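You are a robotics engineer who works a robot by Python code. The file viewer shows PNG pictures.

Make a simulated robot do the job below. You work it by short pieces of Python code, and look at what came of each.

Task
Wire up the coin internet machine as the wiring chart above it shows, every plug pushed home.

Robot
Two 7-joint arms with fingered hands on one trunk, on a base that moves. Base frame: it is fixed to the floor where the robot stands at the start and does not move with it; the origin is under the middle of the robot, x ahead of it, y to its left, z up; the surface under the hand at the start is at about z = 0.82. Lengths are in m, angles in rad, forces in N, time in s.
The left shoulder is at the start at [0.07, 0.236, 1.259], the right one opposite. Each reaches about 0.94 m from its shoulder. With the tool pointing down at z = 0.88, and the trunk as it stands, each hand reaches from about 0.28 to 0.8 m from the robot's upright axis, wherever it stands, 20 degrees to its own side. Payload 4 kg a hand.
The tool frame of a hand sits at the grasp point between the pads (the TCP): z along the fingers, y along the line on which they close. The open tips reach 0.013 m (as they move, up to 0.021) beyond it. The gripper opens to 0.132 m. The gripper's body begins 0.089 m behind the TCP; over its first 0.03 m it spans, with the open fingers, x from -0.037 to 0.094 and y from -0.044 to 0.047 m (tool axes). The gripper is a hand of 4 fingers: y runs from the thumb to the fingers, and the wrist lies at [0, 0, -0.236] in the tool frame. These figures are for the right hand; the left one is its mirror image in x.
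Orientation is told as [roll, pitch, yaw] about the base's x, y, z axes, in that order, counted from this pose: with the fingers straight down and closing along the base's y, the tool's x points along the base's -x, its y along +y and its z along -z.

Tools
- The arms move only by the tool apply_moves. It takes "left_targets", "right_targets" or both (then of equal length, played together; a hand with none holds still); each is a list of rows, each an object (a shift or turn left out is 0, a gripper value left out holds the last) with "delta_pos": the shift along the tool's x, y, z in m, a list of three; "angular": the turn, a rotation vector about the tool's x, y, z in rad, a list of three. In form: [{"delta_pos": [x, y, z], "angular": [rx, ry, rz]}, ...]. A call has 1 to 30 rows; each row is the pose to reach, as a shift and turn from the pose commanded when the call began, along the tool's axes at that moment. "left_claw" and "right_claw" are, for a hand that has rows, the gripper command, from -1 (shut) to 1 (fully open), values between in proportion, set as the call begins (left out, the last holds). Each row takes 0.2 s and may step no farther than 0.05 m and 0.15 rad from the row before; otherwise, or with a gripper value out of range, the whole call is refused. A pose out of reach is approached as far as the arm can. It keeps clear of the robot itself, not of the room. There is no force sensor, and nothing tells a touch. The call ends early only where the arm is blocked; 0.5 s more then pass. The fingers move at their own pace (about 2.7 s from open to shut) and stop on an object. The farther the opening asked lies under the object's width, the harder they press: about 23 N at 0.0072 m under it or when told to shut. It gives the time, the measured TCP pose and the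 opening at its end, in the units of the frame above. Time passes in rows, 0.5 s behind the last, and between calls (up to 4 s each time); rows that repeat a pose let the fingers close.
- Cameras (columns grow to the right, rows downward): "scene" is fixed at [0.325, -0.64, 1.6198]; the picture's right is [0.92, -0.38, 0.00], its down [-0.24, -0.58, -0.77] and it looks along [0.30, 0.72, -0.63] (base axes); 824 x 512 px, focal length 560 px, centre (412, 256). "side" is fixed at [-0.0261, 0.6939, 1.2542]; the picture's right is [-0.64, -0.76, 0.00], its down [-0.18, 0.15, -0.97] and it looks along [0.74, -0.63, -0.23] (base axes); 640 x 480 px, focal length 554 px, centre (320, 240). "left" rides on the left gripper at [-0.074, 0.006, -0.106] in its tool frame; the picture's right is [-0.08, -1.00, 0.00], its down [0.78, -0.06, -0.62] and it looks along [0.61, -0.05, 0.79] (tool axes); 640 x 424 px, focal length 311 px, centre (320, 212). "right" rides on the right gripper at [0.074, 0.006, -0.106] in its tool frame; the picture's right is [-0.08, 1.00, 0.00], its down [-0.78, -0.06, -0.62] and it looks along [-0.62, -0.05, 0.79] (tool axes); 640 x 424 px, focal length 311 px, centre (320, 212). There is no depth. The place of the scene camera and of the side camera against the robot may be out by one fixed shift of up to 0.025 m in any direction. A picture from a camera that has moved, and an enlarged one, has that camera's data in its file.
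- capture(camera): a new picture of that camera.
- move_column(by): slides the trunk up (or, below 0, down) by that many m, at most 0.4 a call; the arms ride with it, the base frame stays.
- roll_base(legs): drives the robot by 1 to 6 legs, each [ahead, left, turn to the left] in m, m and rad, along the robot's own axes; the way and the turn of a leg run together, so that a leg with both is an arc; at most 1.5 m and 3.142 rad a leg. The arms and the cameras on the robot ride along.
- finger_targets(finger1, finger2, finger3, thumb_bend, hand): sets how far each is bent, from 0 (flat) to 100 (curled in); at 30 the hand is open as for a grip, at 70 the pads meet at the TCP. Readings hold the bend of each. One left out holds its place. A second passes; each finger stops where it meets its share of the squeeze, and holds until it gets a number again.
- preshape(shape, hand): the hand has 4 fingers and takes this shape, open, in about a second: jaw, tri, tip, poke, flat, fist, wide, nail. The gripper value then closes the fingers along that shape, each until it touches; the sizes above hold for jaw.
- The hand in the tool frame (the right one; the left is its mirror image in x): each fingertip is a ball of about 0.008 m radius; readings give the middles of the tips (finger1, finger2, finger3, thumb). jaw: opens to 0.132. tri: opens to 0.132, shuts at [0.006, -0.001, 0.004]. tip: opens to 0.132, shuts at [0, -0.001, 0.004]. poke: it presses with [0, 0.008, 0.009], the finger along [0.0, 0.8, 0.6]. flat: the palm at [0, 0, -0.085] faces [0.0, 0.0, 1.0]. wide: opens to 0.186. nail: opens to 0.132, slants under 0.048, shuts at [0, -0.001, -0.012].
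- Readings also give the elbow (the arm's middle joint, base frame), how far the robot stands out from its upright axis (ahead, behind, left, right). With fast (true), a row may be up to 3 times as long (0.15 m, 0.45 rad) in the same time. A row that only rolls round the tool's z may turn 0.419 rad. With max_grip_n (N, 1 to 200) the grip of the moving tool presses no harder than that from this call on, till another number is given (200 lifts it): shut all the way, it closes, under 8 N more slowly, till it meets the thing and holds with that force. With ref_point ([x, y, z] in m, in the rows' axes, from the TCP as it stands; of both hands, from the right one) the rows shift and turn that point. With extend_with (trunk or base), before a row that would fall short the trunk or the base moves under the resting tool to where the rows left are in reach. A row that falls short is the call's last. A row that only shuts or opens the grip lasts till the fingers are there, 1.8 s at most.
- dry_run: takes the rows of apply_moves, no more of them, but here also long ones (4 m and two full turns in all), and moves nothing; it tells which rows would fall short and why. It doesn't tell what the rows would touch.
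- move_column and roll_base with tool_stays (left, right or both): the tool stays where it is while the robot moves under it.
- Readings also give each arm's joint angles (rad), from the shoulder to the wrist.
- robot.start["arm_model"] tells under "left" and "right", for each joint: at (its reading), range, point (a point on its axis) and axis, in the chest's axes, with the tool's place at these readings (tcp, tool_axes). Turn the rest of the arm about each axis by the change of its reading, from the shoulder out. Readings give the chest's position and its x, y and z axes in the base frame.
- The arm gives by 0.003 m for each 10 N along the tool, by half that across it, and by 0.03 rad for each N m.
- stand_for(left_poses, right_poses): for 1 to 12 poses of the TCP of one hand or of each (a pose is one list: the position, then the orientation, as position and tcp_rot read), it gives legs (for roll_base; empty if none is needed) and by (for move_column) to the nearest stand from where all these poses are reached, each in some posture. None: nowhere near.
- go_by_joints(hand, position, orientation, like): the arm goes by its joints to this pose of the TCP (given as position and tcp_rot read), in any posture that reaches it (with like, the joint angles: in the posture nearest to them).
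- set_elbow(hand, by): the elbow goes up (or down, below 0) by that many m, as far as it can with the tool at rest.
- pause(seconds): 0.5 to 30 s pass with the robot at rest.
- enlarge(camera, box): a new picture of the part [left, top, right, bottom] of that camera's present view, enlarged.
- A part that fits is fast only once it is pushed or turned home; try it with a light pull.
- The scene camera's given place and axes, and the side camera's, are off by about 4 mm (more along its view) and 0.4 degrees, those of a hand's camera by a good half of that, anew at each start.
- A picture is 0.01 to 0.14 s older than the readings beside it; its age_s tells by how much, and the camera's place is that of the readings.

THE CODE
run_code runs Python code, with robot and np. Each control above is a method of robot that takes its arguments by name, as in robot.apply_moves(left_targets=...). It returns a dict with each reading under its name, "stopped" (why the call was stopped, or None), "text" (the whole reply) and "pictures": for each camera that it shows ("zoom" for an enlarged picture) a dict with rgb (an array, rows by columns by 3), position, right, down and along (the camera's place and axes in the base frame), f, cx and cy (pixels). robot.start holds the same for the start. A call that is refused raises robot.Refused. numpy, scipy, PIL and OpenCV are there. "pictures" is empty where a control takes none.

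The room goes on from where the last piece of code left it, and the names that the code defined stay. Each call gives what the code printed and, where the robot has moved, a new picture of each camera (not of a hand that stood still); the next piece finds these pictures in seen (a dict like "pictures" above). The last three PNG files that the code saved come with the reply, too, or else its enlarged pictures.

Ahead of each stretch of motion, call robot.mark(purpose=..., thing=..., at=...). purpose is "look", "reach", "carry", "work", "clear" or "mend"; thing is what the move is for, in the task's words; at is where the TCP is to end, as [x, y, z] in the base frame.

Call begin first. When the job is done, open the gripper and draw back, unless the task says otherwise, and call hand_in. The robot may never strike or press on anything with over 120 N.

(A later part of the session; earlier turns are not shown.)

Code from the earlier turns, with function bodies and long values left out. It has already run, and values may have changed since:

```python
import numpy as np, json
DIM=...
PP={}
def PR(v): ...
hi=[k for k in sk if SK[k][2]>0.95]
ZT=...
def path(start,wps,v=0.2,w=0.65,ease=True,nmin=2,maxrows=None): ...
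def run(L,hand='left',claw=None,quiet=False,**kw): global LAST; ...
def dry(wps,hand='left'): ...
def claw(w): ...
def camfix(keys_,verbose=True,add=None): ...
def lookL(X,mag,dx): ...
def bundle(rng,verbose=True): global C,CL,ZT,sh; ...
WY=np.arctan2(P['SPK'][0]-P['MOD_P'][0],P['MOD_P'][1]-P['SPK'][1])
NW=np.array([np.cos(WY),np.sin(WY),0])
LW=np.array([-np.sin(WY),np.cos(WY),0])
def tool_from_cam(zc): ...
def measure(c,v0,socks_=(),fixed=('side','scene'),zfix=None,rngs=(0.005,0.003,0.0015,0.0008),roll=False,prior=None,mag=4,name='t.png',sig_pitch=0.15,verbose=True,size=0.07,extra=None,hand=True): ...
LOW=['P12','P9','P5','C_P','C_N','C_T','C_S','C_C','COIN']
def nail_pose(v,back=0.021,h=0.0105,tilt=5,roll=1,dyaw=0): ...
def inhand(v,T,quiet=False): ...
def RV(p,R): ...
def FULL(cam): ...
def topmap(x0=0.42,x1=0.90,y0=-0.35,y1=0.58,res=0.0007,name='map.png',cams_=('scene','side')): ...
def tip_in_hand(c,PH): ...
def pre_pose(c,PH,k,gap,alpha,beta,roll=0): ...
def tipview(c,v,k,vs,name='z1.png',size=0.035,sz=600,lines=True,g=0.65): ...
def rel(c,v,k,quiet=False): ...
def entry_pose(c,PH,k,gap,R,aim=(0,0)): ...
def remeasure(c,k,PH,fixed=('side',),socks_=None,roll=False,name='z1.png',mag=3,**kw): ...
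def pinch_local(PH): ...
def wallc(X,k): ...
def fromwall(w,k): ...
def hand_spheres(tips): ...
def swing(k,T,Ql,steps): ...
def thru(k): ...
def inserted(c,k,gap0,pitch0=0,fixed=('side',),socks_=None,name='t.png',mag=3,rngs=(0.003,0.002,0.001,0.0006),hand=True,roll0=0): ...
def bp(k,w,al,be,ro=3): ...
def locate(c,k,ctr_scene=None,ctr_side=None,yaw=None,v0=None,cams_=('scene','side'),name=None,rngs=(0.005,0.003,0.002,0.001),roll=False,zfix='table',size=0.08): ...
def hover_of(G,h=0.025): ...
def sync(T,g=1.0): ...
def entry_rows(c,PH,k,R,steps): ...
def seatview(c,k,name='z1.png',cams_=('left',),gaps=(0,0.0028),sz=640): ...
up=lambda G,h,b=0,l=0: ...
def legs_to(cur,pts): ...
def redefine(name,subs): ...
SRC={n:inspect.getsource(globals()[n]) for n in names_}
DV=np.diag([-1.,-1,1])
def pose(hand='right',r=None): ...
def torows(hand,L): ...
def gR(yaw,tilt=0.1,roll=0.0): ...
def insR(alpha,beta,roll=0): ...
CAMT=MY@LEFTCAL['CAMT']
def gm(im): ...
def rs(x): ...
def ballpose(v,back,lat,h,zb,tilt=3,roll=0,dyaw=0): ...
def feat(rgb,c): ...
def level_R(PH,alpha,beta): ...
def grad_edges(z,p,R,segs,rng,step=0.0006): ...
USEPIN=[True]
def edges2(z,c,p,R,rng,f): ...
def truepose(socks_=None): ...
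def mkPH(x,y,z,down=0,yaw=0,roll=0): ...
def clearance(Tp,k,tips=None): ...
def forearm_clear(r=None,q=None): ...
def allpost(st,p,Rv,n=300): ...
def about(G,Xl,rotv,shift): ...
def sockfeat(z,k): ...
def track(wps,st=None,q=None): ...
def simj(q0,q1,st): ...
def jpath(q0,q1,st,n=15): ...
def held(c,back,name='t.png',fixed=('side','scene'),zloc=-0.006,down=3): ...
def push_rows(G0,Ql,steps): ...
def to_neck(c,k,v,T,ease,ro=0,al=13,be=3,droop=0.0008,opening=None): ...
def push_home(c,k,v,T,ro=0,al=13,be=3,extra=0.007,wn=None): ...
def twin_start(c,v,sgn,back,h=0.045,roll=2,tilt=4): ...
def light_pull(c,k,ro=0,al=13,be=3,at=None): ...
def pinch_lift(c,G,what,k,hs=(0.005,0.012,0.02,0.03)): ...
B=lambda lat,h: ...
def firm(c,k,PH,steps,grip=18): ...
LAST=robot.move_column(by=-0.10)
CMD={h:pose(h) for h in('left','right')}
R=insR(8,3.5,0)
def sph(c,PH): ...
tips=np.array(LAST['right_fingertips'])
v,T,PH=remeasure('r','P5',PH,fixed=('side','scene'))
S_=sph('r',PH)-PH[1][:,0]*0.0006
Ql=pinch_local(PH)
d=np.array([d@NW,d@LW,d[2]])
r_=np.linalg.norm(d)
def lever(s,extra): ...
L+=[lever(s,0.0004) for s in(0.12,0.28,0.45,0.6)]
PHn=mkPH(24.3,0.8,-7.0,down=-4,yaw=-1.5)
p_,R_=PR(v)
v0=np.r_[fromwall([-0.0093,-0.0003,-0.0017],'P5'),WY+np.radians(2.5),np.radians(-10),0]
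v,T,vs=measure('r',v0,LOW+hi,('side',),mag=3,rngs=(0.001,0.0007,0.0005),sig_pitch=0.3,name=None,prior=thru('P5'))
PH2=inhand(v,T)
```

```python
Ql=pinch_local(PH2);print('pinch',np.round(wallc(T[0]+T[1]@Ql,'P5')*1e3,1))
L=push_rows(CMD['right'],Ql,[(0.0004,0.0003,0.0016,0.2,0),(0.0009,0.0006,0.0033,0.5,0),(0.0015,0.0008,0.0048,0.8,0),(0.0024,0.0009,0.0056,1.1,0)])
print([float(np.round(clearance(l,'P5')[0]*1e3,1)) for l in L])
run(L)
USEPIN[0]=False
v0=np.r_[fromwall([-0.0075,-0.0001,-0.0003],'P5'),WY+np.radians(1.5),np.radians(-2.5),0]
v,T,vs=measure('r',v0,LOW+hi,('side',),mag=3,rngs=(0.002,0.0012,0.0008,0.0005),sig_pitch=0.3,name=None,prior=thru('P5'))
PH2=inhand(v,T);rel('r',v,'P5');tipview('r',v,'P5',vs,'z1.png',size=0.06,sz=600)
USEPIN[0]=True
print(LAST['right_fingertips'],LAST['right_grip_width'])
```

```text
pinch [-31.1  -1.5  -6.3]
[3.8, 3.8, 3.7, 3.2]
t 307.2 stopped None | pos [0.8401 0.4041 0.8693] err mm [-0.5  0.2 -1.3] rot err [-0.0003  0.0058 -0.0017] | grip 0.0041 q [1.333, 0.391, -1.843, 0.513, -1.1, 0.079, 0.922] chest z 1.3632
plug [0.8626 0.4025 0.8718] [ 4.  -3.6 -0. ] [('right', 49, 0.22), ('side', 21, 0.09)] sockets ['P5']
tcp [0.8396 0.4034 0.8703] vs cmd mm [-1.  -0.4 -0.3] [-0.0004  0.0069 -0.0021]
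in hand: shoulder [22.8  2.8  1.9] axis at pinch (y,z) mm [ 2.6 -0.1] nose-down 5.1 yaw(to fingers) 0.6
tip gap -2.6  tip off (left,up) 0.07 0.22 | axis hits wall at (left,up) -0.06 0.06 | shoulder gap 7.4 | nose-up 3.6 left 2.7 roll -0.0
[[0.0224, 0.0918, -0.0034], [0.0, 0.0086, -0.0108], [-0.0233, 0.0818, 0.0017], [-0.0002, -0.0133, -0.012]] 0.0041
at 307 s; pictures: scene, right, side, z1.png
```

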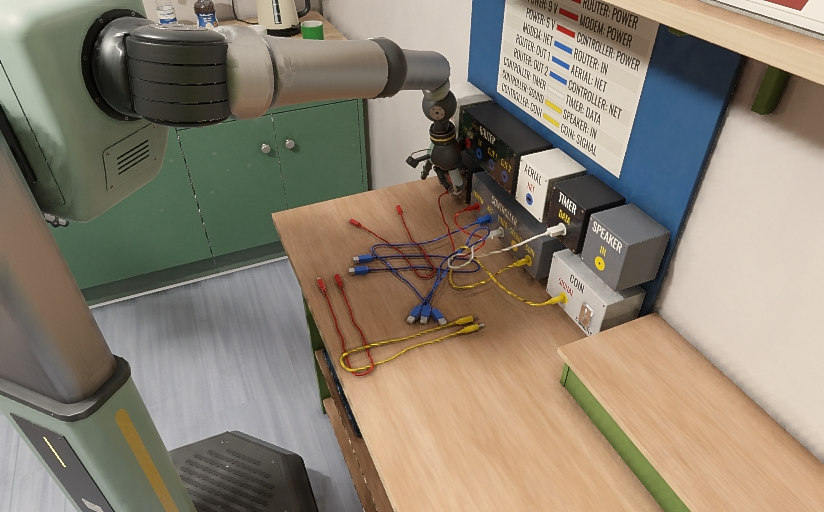

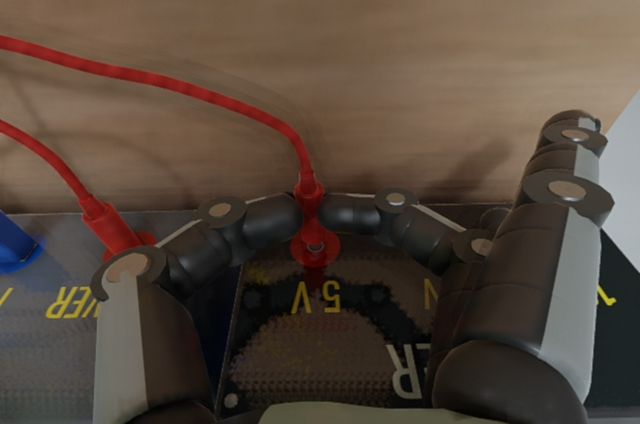

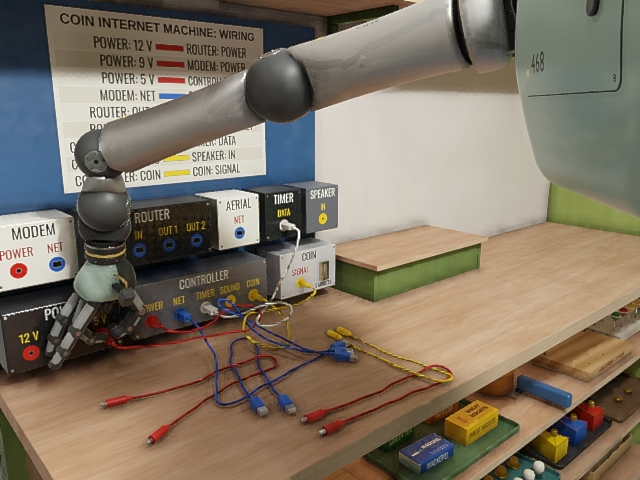

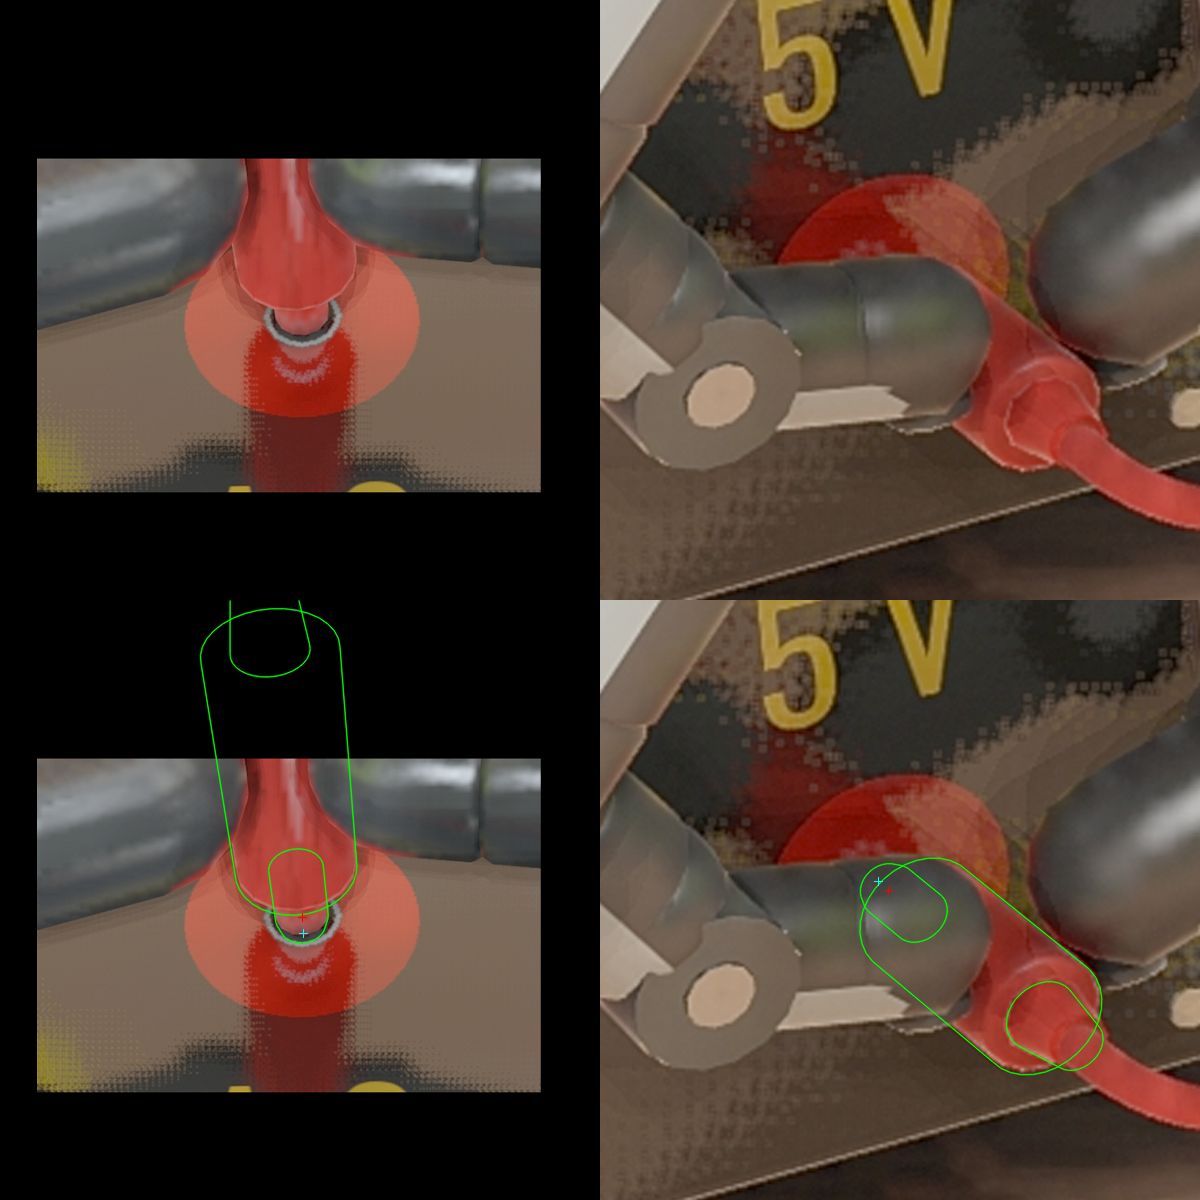

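```python
firm('r','P5',PH2,[(0.0005,0,0,0,0,0),(0.002,0.0002,0.0002,0.3,0,0.3),(0.004,0.0005,0.0004,0.6,0,0.6),(0.006,0.0007,0.0005,0.9,0,0.9),(0.0075,0.0008,0.0005,1.2,0,1.1)],grip=16)
USEPIN[0]=False
v,T,vs=inserted('r','P5',0.0048,pitch0=2.5,fixed=('side','scene'));PH=inhand(v,T)
USEPIN[0]=True;print(LAST['right_fingertips'])
```

```text
clear [2.7, 1.6, 0.1, -1.5, -2.6]
t 308.6 stopped None | pos [0.8475 0.4076 0.871 ] err mm [-0.5  2.8 -0.1] rot err [-0.0042  0.0063  0.0133] | grip 0.0 q [1.333, 0.375, -1.861, 0.482, -1.082, 0.086, 0.883] chest z 1.3625
plug [0.8652 0.403  0.8721] [ 1.3 -2.5  0. ] [] sockets ['C_P']
tcp [0.8464 0.4064 0.8715] vs cmd mm [-1.6  1.6  0.5] [-0.0043  0.0059  0.0131]
tip gap -5.2  tip off (left,up) 0.00 0.23 | axis hits wall at (left,up) -0.00 0.00 | shoulder gap 4.8 | nose-up 2.5 left 0.0 roll 0.0
in hand: shoulder [18.1  5.6  2.7] axis at pinch (y,z) mm [3.9 0.3] nose-down 7.5 yaw(to fingers) 5.4
[[0.0231, 0.0846, 0.0019], [0.0, 0.0033, -0.0129], [-0.0233, 0.0793, 0.003], [0.0003, -0.0088, -0.0143]]
at 309 s; pictures: scene, right, side, t.png
```

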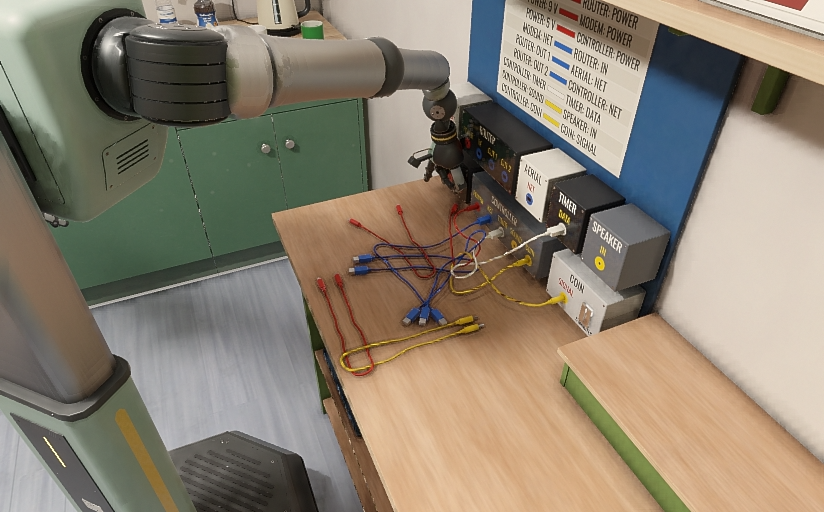

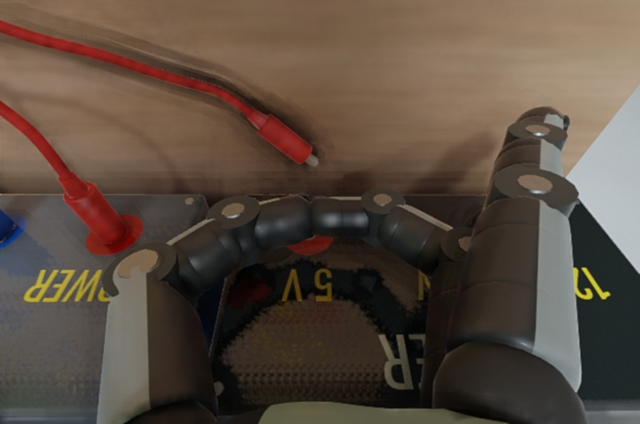

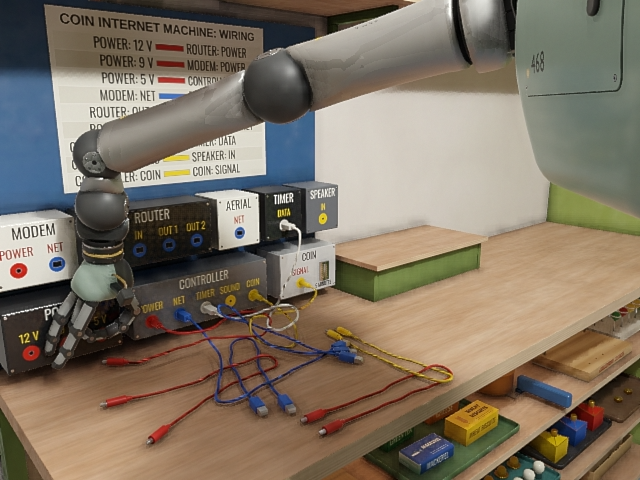

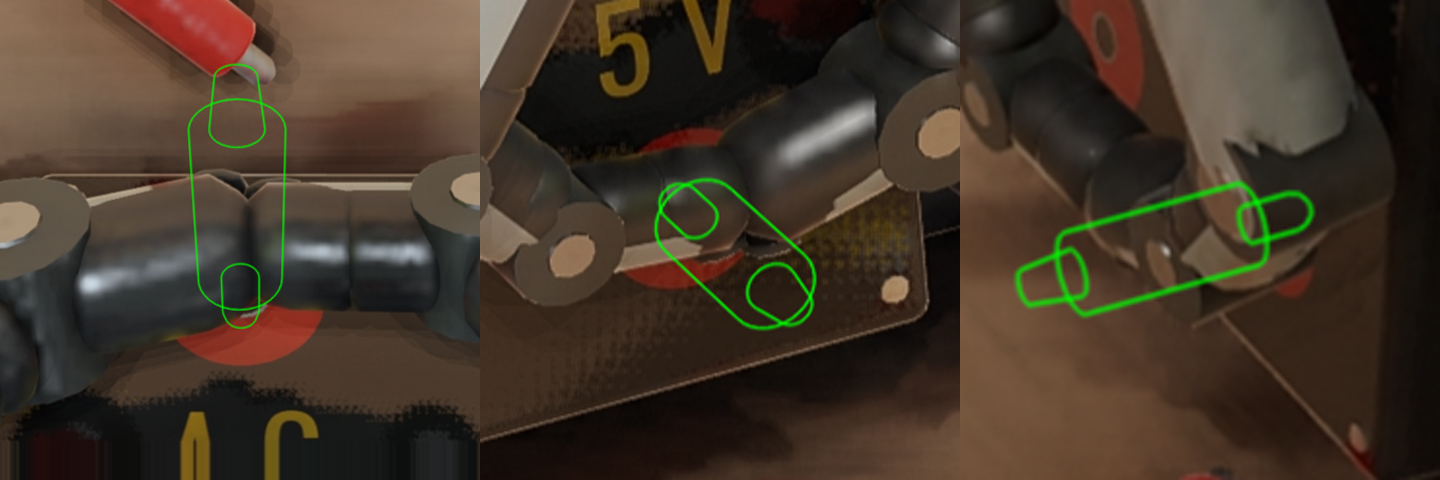

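```python
im=locate('r','R3b',ctr_side=(115,361),yaw=58,name='b.png',cams_=('scene','side','right'),rngs=(0.008,0.005,0.003,0.002,0.001))
v=PP['R3b'].copy();print(wallc(v[:3],'P5'),np.degrees(WY))
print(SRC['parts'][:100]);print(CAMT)
topmap(0.42,0.90,-0.10,0.55,0.00055)
```

```text
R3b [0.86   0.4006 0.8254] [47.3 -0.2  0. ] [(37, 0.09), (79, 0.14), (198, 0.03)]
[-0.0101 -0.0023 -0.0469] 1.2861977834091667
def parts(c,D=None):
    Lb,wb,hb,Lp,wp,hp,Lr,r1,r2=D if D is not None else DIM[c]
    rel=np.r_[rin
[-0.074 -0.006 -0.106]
at 309 s; pictures: b.png, map.png
```

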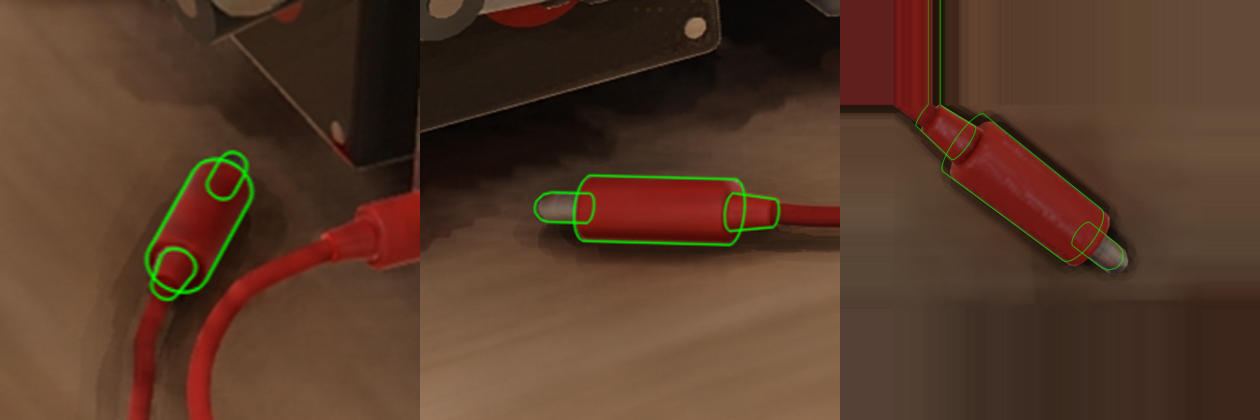

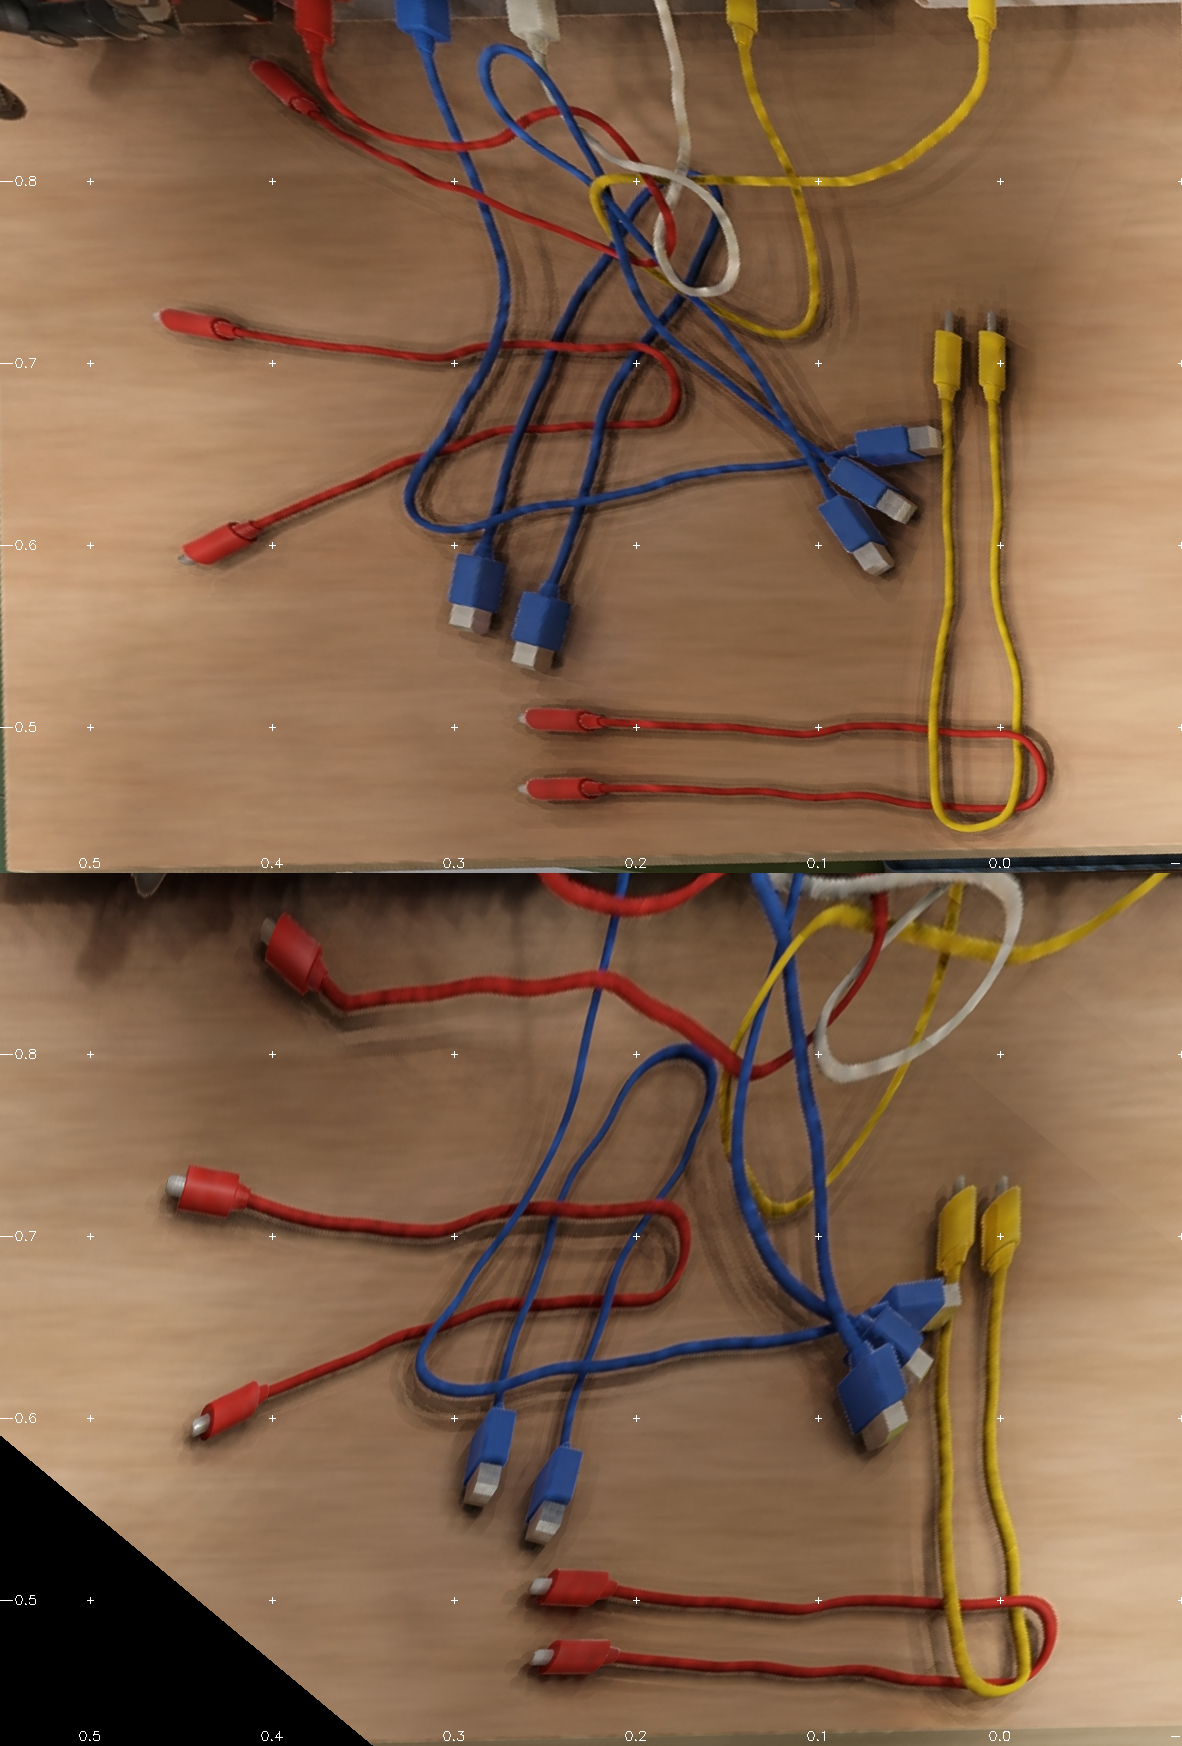

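```python
def thumb_at(X,yaw,tilt,roll,ty=0.039,tz=-0.004):
    R=gR(np.radians(yaw),np.radians(tilt),np.radians(roll));return np.array(X)-R@np.array([0,ty,tz]),R
p_,R_=PR(v);rt=np.array([np.sin(v[3]),-np.cos(v[3]),0])
X0=p_-R_[:,0]*0.030+rt*0.0155;X0[2]=ZT+0.0105
X1=X0+np.array([-0.046,0.026,0])
tipsO=[[0.023,0.10,-0.011],[0,0.038,-0.004],[-0.023,0.10,-0.011],[0,-0.039,-0.004]]
A0=thumb_at(X0+[-0.004,0,0.03],14,13,3);A1=thumb_at(X0,14,13,3);A2=thumb_at(X1,22,8,3)
print(X0,wallc(X0,'P5'),X1)
for A in(A0,A1,A2):
    kn=[A[0]+A[1]@np.array(q) for q in([0,0.06,-0.04],[0,0.055,-0.075])]
    print(clearance(A,'P5',tipsO),[np.round(wallc(k_,'C_P')*1e3) for k_ in kn],[round(float((A[0]+A[1]@DV@np.array(t))[2]-ZT),4) for t in tipsO])
B0=up(CMD['right'],0.0,0.018,0.003)
print(dry([B0,A0,A1,A2],'right')[:400])
print(dry([B0,A0,A1,A2,(np.array([0.812,0.41,0.8175]),gR(np.radians(25),np.radians(5)))],'right')[:400])
```

```text
[0.8511 0.368  0.8306] [-0.0197 -0.0346 -0.0417] [0.8051 0.394  0.8306]
(-0.0182, 0) [array([-27.,  31.,  22.]), array([-35.,  33.,  57.])] [0.0494, 0.0445, 0.0598, 0.0405]
(-0.0222, 0) [array([-23.,  31.,  -8.]), array([-31.,  33.,  27.])] [0.0194, 0.0145, 0.0298, 0.0105]
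(0.015, 0) [array([-62.,  59.,  -7.]), array([-67.,  60.,  28.])] [0.0215, 0.0145, 0.0279, 0.0105]
every row is in reach
right fingertips at the last pose, as now bent (base frame): [[0.739, 0.502, 0.828], [0.789, 0.433, 0.841], [0.783, 0.514, 0.833], [0.793, 0.422, 0.842]]
every row is in reach
right fingertips at the last pose, as now bent (base frame): [[0.756, 0.478, 0.813], [0.81, 0.414, 0.83], [0.8, 0.493, 0.816], [0.815, 0.403, 0.831]]
at 309 s; pictures: scene, side
```

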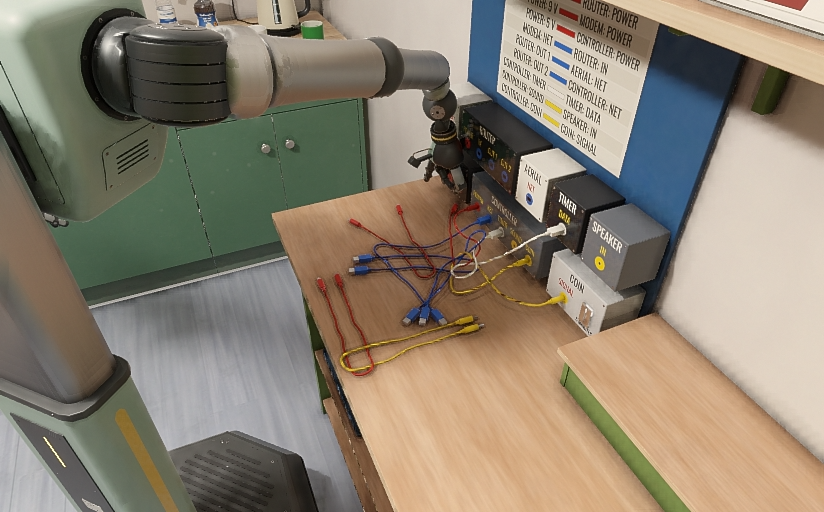

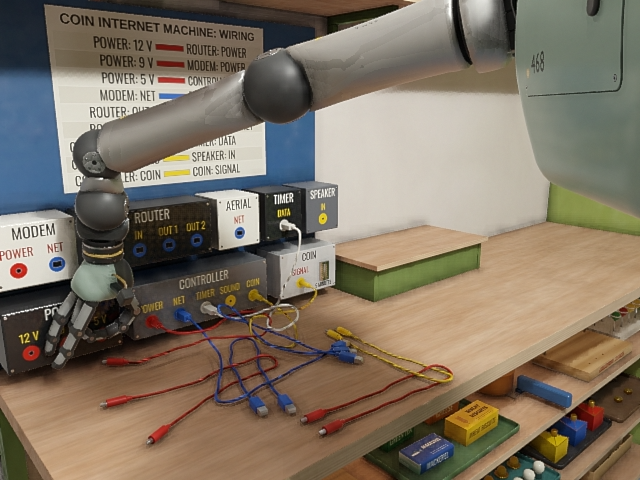

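```python
print(DV,clearance(CMD['right'],'P5'),clearance(CMD['right'],'P5',np.array(LAST['right_fingertips'])@DV.T))
print(hand_spheres(np.array(LAST['right_fingertips'])@DV.T))
tv=np.array(tipsO)@DV.T
for A in(A0,A1,A2): print(clearance(A,'P5',tv))
```

```text
[[-1.  0.  0.]
 [ 0. -1.  0.]
 [ 0.  0.  1.]] (-0.0031, 4) (-0.0031, 4)
[[-0.0231 -0.0846  0.0019  0.008 ]
 [-0.0231 -0.0722 -0.0198  0.0105]
 [-0.0231 -0.0573 -0.0459  0.011 ]
 [-0.0231 -0.035  -0.085   0.011 ]
 [ 0.0233 -0.0793  0.003   0.008 ]
 [ 0.0233 -0.0682 -0.019   0.0105]
 [ 0.0233 -0.0549 -0.0454  0.011 ]
 [ 0.0233 -0.035  -0.085   0.011 ]
 [ 0.03   -0.035  -0.099   0.01  ]
 [ 0.03   -0.035  -0.128   0.01  ]
 [ 0.03    0.     -0.099   0.01  ]
 [ 0.03    0.     -0.128   0.01  ]
 [ 0.03    0.035  -0.099   0.01  ]
 [ 0.03    0.035  -0.128   0.01  ]
 [ 0.      0.     -0.16    0.037 ]
 [ 0.      0.     -0.236   0.047 ]]
(0.0058, 12)
(0.0018, 12)
(0.0393, 12)
at 309 s; pictures: none, as the robot has not moved
```

```python
LAST_T=truepose();sync(LAST_T,0.7)
A0=thumb_at(X0+[-0.006,0.001,0.024],13,15,3);A1=thumb_at(X0,14,15,3);A2=thumb_at(X1,22,8,3)
B0=up(CMD['right'],-0.002,0.012,0.003)
robot.mark(purpose='mend',thing='fallen red plug: draw it out from the panel to grip it anew',at=A2[0].tolist())
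run([up(CMD['right'],0,0.006,0.001),B0]+path(B0,[A0],v=0.03,w=0.2,nmin=5),claw=claw(0.06),max_grip_n=200)
print(LAST['right_fingertips'],LAST['right_bend'])
v,T,vs=measure('r',v,LOW+hi,zfix=ZT+0.0057,mag=3)
tv=np.array(LAST['right_fingertips'])@DV.T;print('thumb',T[0]+T[1]@tv[3],X0)
```

```text
t 311.3 stopped None | pos [0.8393 0.4063 0.8513] err mm [ 2.  -1.1 -1.5] rot err [ 0.0032 -0.002  -0.0091] | grip 0.0602 q [1.302, 0.572, -1.81, 0.86, -0.925, -0.106, 0.916] chest z 1.3635
[[0.0234, 0.1029, -0.0126], [-0.0005, 0.0379, -0.0029], [-0.0229, 0.1012, -0.0091], [0.0, -0.0405, -0.0042]] [0.0, 53.0, 2.0, 42.0]
plug [0.86   0.4004 0.8255] [47.1 -0.3  0. ] [('right', 117, 0.07), ('side', 71, 0.17), ('scene', 25, 0.14)] sockets ['P9', 'P5']
tcp [0.8394 0.4052 0.8517] vs cmd mm [ 2.1 -2.1 -1.1] [ 0.0038 -0.0016 -0.0084]
thumb [0.8471 0.3653 0.8535] [0.8511 0.368  0.8306]
at 311 s; pictures: scene, right, side, t.png
```

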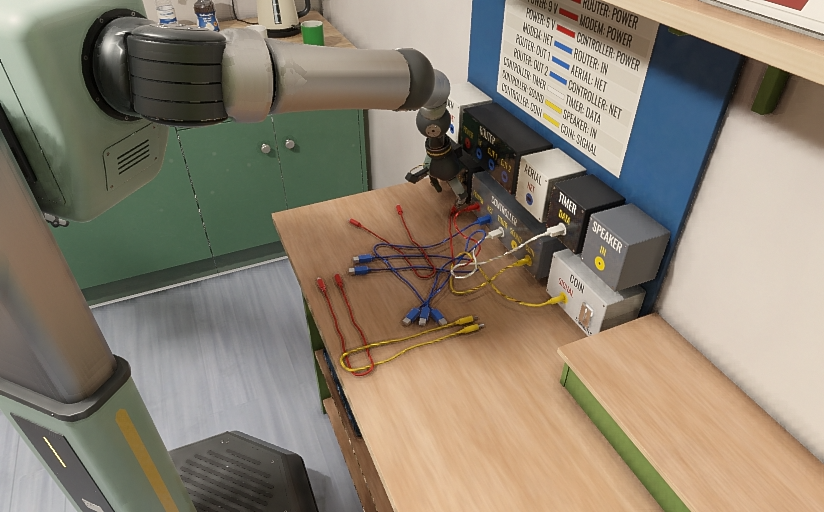

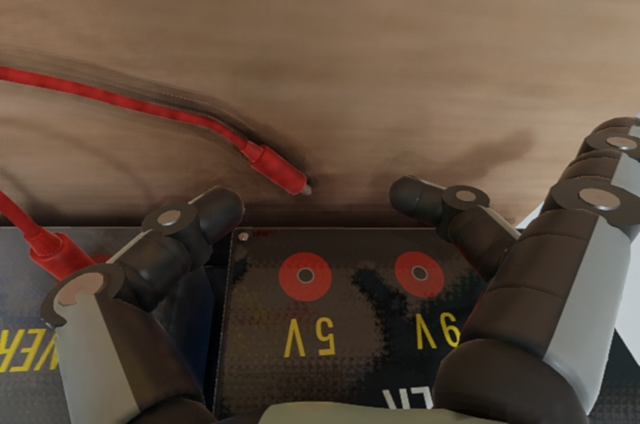

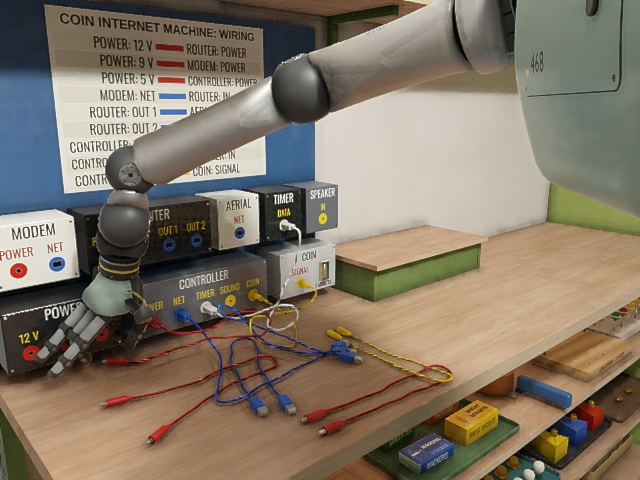

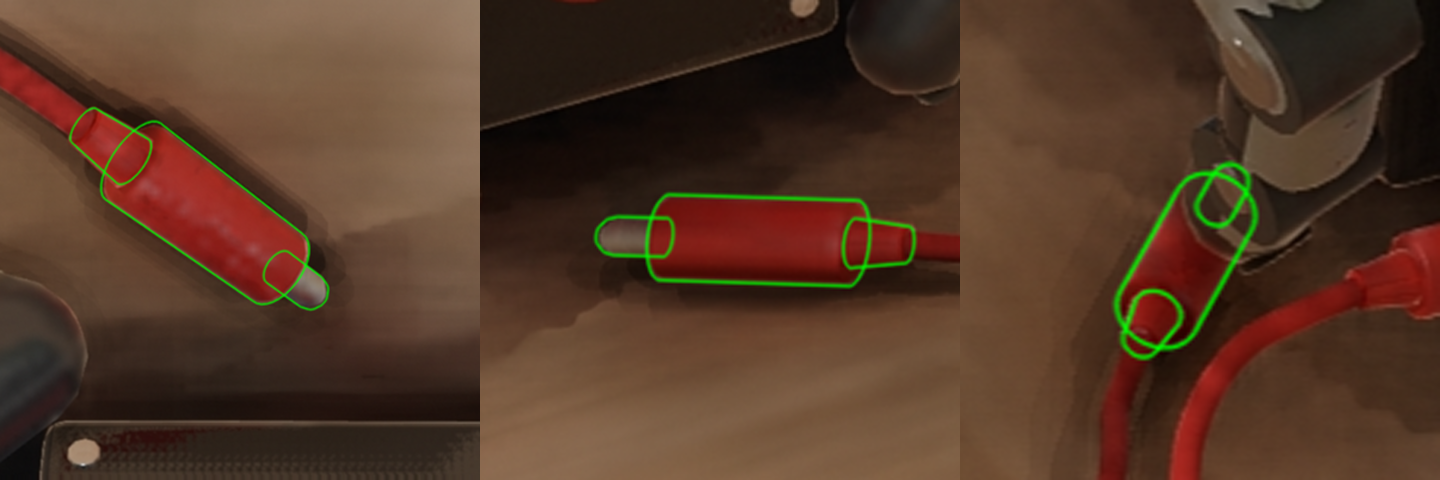

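```python
sync(T,0.8)
p_,R_=PR(v);rt=np.array([np.sin(v[3]),-np.cos(v[3]),0])
X0=p_-R_[:,0]*0.029+rt*0.0150;X0[2]=ZT+0.0105;X1=X0+np.array([-0.040,0.028,0])
A1=thumb_at(X0,14,15,3,ty=0.0405);A2=thumb_at(X1,22,9,3,ty=0.0405);print(clearance(A1,'P5'))
run(path(CMD['right'],[A1],v=0.04,nmin=4)+path(A1,[A2],v=0.04,w=0.2))
v0=v.copy();v0[3]=np.radians(25);v0[:3]=X1+0.013*np.array([-np.sin(v0[3]),np.cos(v0[3]),0])+0.03*np.array([np.cos(v0[3]),np.sin(v0[3]),0]);v0[2]=ZT+0.0057
v,T,vs=measure('r',v0,LOW+hi,zfix=ZT+0.0057,mag=2.5,rngs=(0.008,0.005,0.003,0.0015,0.0008))
```

```text
(0.0053, 12)
t 314.5 stopped None | pos [0.7964 0.4371 0.83  ] err mm [-0.2  2.2  1.3] rot err [-0.0029 -0.0034 -0.0023] | grip 0.0598 q [1.276, 0.433, -1.833, 0.698, -0.963, 0.038, 0.761] chest z 1.3636
plug [0.8057 0.4292 0.8255] [73.5 -0.1  0. ] [('right', 65, 0.04), ('side', 43, 0.18), ('scene', 18, 0.13)] sockets ['P12', 'P9', 'P5']
tcp [0.7971 0.4362 0.8298] vs cmd mm [0.5 1.3 1.1] [-0.0024 -0.0033 -0.0037]
at 315 s; pictures: scene, right, side, t.png
```

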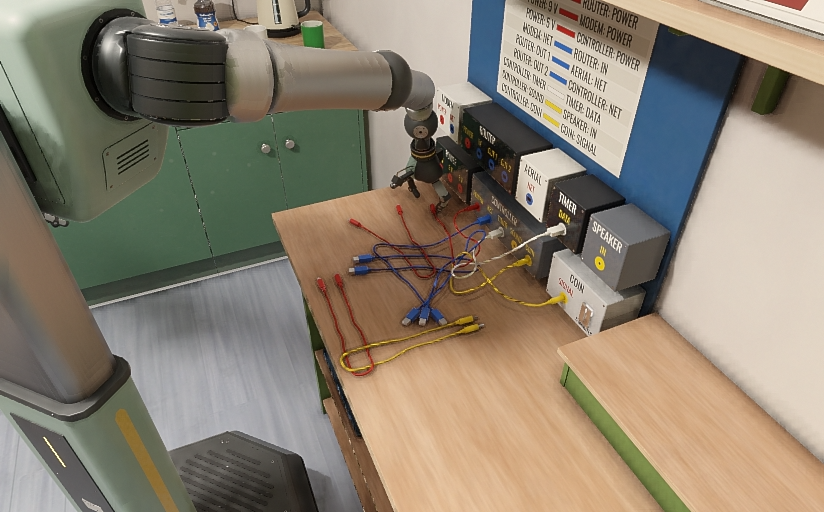

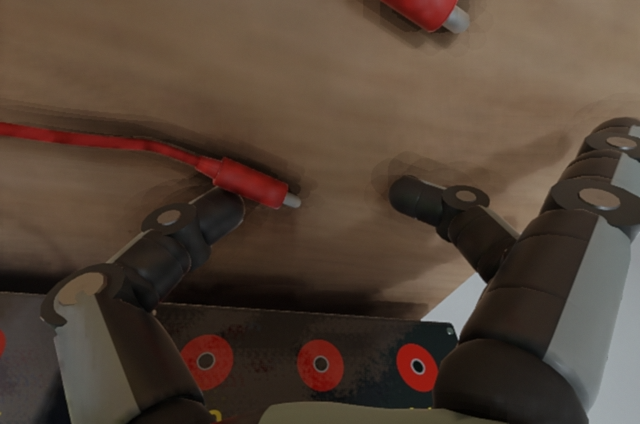

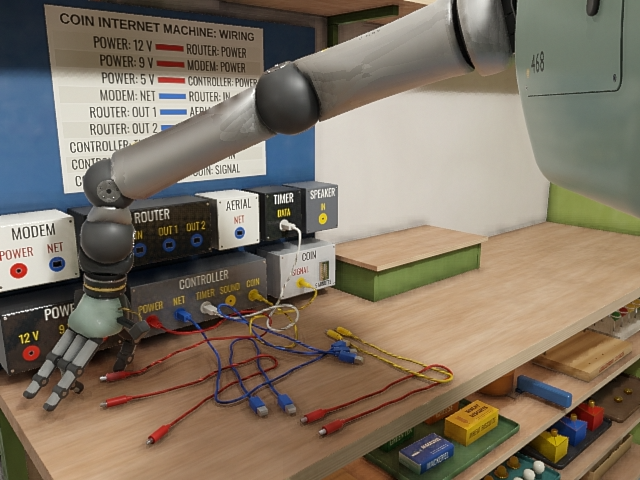

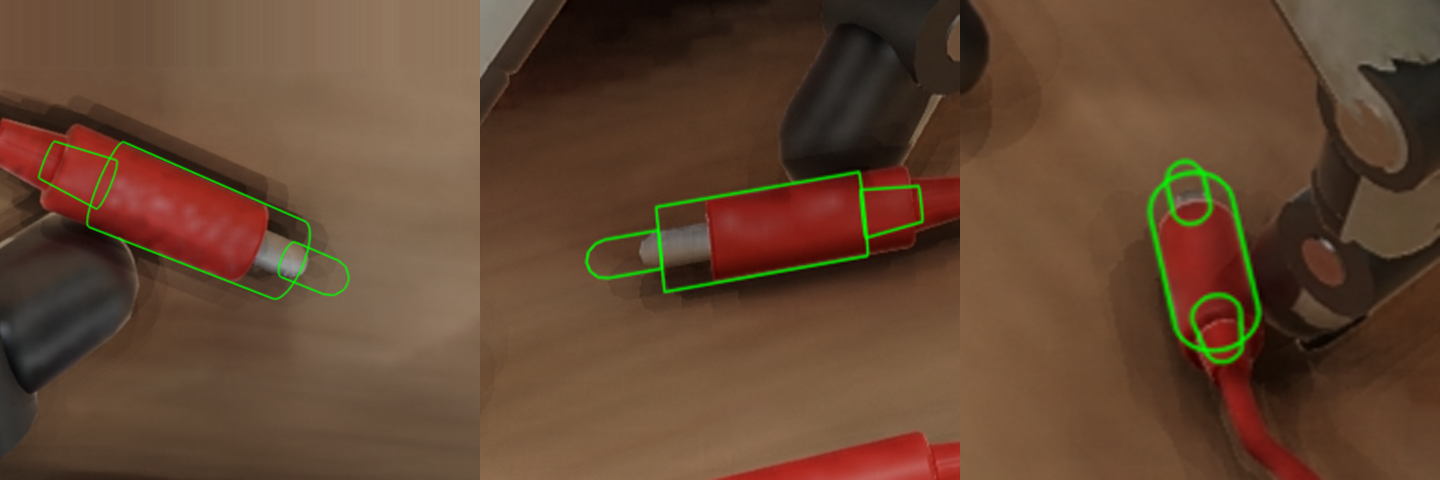

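```python
v0=v.copy();v0[:3]-=0.0068*np.array([np.cos(v[3]),np.sin(v[3]),0])
v,T,vs=measure('r',v0,LOW+hi,zfix=ZT+0.0057,mag=2.5,rngs=(0.003,0.0015,0.0008),name=None)
sync(T,0.7)
Hv=ballpose(v,0.0235,0,0.0235,-0.012,tilt=4.5,roll=3,dyaw=-3)
Mid=thumb_at(X1+[0.003,-0.002,0.014],36,7,3,ty=0.0405)
print(dry([Mid,Hv,up(Hv,-0.0145)],'right')[:200],wallc(Hv[0]+Hv[1]@np.array([0,0.058,-0.045]),'P5'))
robot.mark(purpose='mend',thing='fallen red plug: grip it anew',at=up(Hv,-0.014)[0].tolist())
run(path(CMD['right'],[Mid],v=0.05,w=0.6,ease=False,nmin=2),quiet=True)
run(path(Mid,[Hv],v=0.06,w=0.6),claw=claw(0.024))
v,T,vs=measure('r',v,LOW+hi,zfix=ZT+0.0057,mag=3);inhand(v,T);print(LAST['right_fingertips'])
```

```text
plug [0.8038 0.4228 0.8255] [74.  -0.3  0. ] [('right', 137, 0.08), ('side', 81, 0.21), ('scene', 25, 0.25)] sockets ['P12', 'P9', 'P5']
tcp [0.7971 0.4362 0.8298] vs cmd mm [0.5 1.3 1.1] [-0.0024 -0.0033 -0.0032]
every row is in reach
right fingertips at the last pose, as now bent (base frame): [[0.691, 0.414, 0.832], [0.76, 0.415, 0.822], [0.708, 0.457, 0.834], [0.832, 0.39, 0.818]] [-0.0187 -0.024   0.0012]
t 317.5 stopped None | pos [0.7962 0.4034 0.8311] err mm [ 0.2  1.8 -0.6] rot err [ 0.0019 -0.0023  0.0013] | grip 0.0234 q [1.349, 0.429, -2.138, 0.658, -0.883, 0.412, -0.003] chest z 1.3654
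plug [0.804  0.4224 0.8252] [73.3  0.3  0. ] [('right', 121, 0.12), ('side', 37, 0.15), ('scene', 32, 0.12)] sockets ['P9']
tcp [0.7964 0.4013 0.831 ] vs cmd mm [ 0.4 -0.3 -0.7] [ 0.0027 -0.0021  0.0002]
in hand: shoulder [21.9  0.7  7.6] axis at pinch (y,z) mm [1.6 5.6] nose-down 5.1 yaw(to fingers) -2.3
[[0.0244, 0.0985, -0.0092], [-0.0001, 0.0201, -0.0109], [-0.0229, 0.0992, -0.0089], [-0.0006, -0.022, -0.0128]]
at 317 s; pictures: scene, right, side, t.png
```

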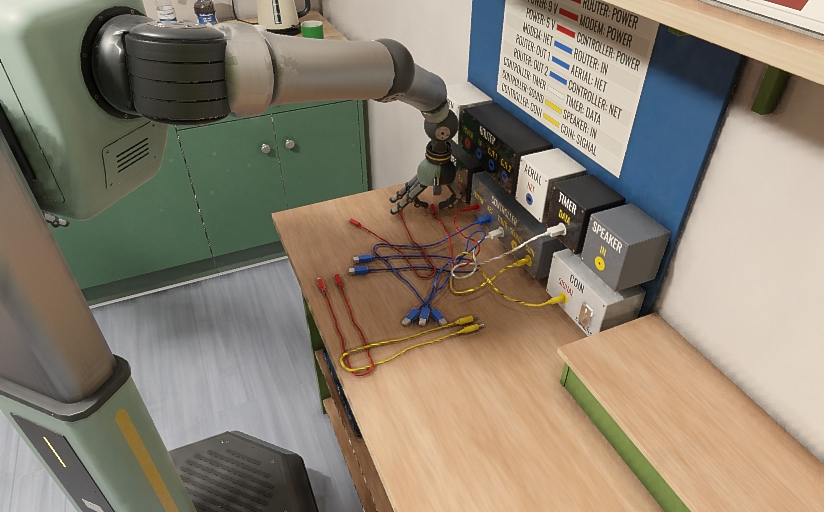

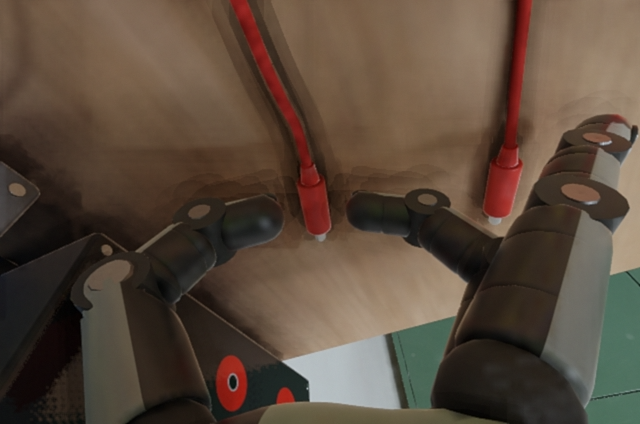

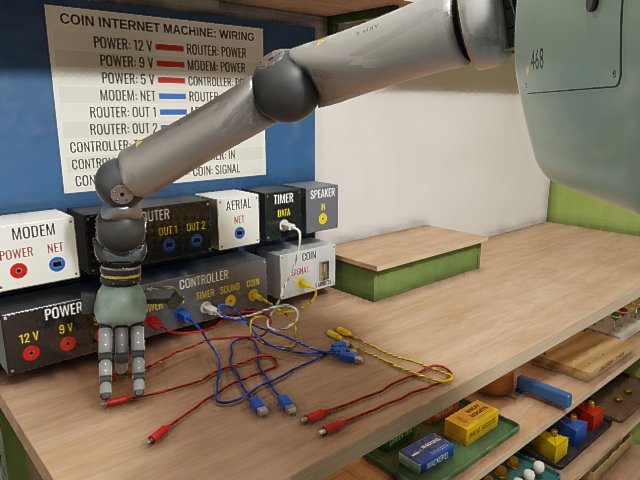

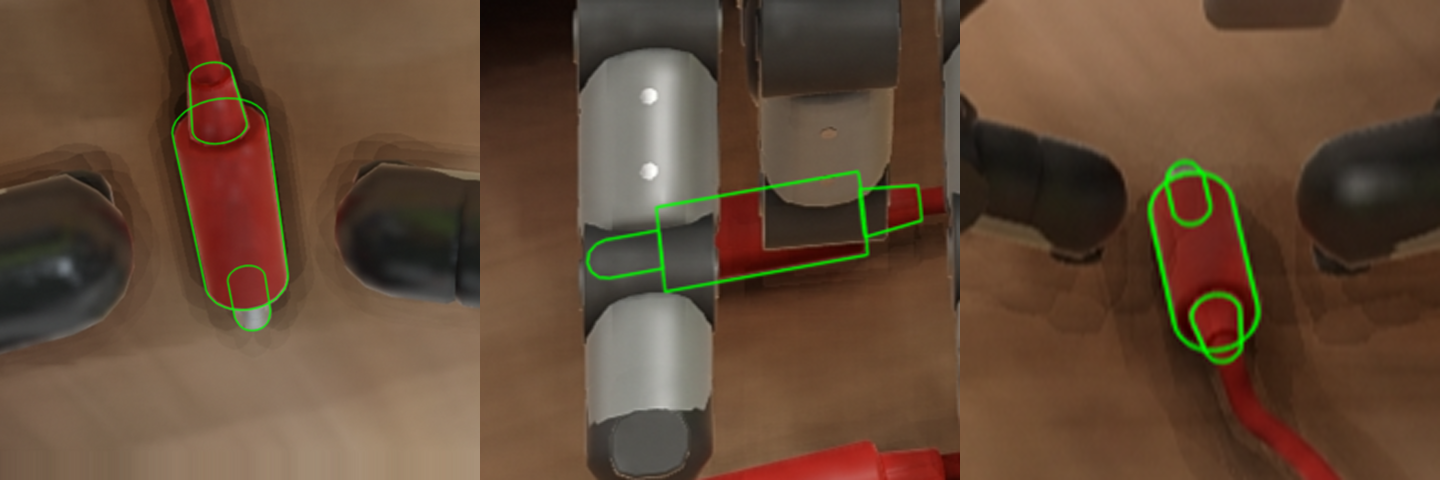

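```python
sync(T,0.7)
G=ballpose(v,0.0238,0,0.0086,-0.012,tilt=5.5,roll=2.5,dyaw=-2)
run(path(CMD['right'],[G],v=0.04,nmin=3))
pinch_lift('r',G,'second plug of the red lead','P5',hs=(0.005,0.012,0.02))
v,T,PH=held('r',0.024)
```

```text
t 318.8 stopped None | pos [0.7953 0.4033 0.8177] err mm [-0.8  2.1  0.9] rot err [-0.0017  0.0039 -0.0007] | grip 0.0244 q [1.318, 0.415, -2.14, 0.621, -0.853, 0.419, -0.01] chest z 1.3655
t 321.7 stopped None | pos [0.7963 0.403  0.8375] err mm [0.2 1.8 0.7] rot err [-0.0046  0.0049  0.0003] | grip 0.0056 q [1.363, 0.463, -2.115, 0.714, -0.887, 0.377, -0.005] chest z 1.366
[[0.0232, 0.0922, -0.0035], [-0.0003, 0.0098, -0.0105], [-0.0227, 0.0927, -0.0034], [-0.0003, -0.0157, -0.0117]] [12.0, 74.0, 12.0, 57.0]
plug [0.806  0.4216 0.8434] [71.4  2.  -0. ] [('right', 91, 0.18), ('side', 14, 0.19), ('scene', 29, 0.18)] sockets ['P9']
tcp [0.7966 0.4    0.8374] vs cmd mm [ 0.5 -1.1  0.6] [-0.0032  0.0049 -0.0014]
in hand: shoulder [23.9  1.6 -4. ] axis at pinch (y,z) mm [ 1.7 -7. ] nose-down 7.2 yaw(to fingers) -0.1
at 322 s; pictures: scene, right, side, t.png
```

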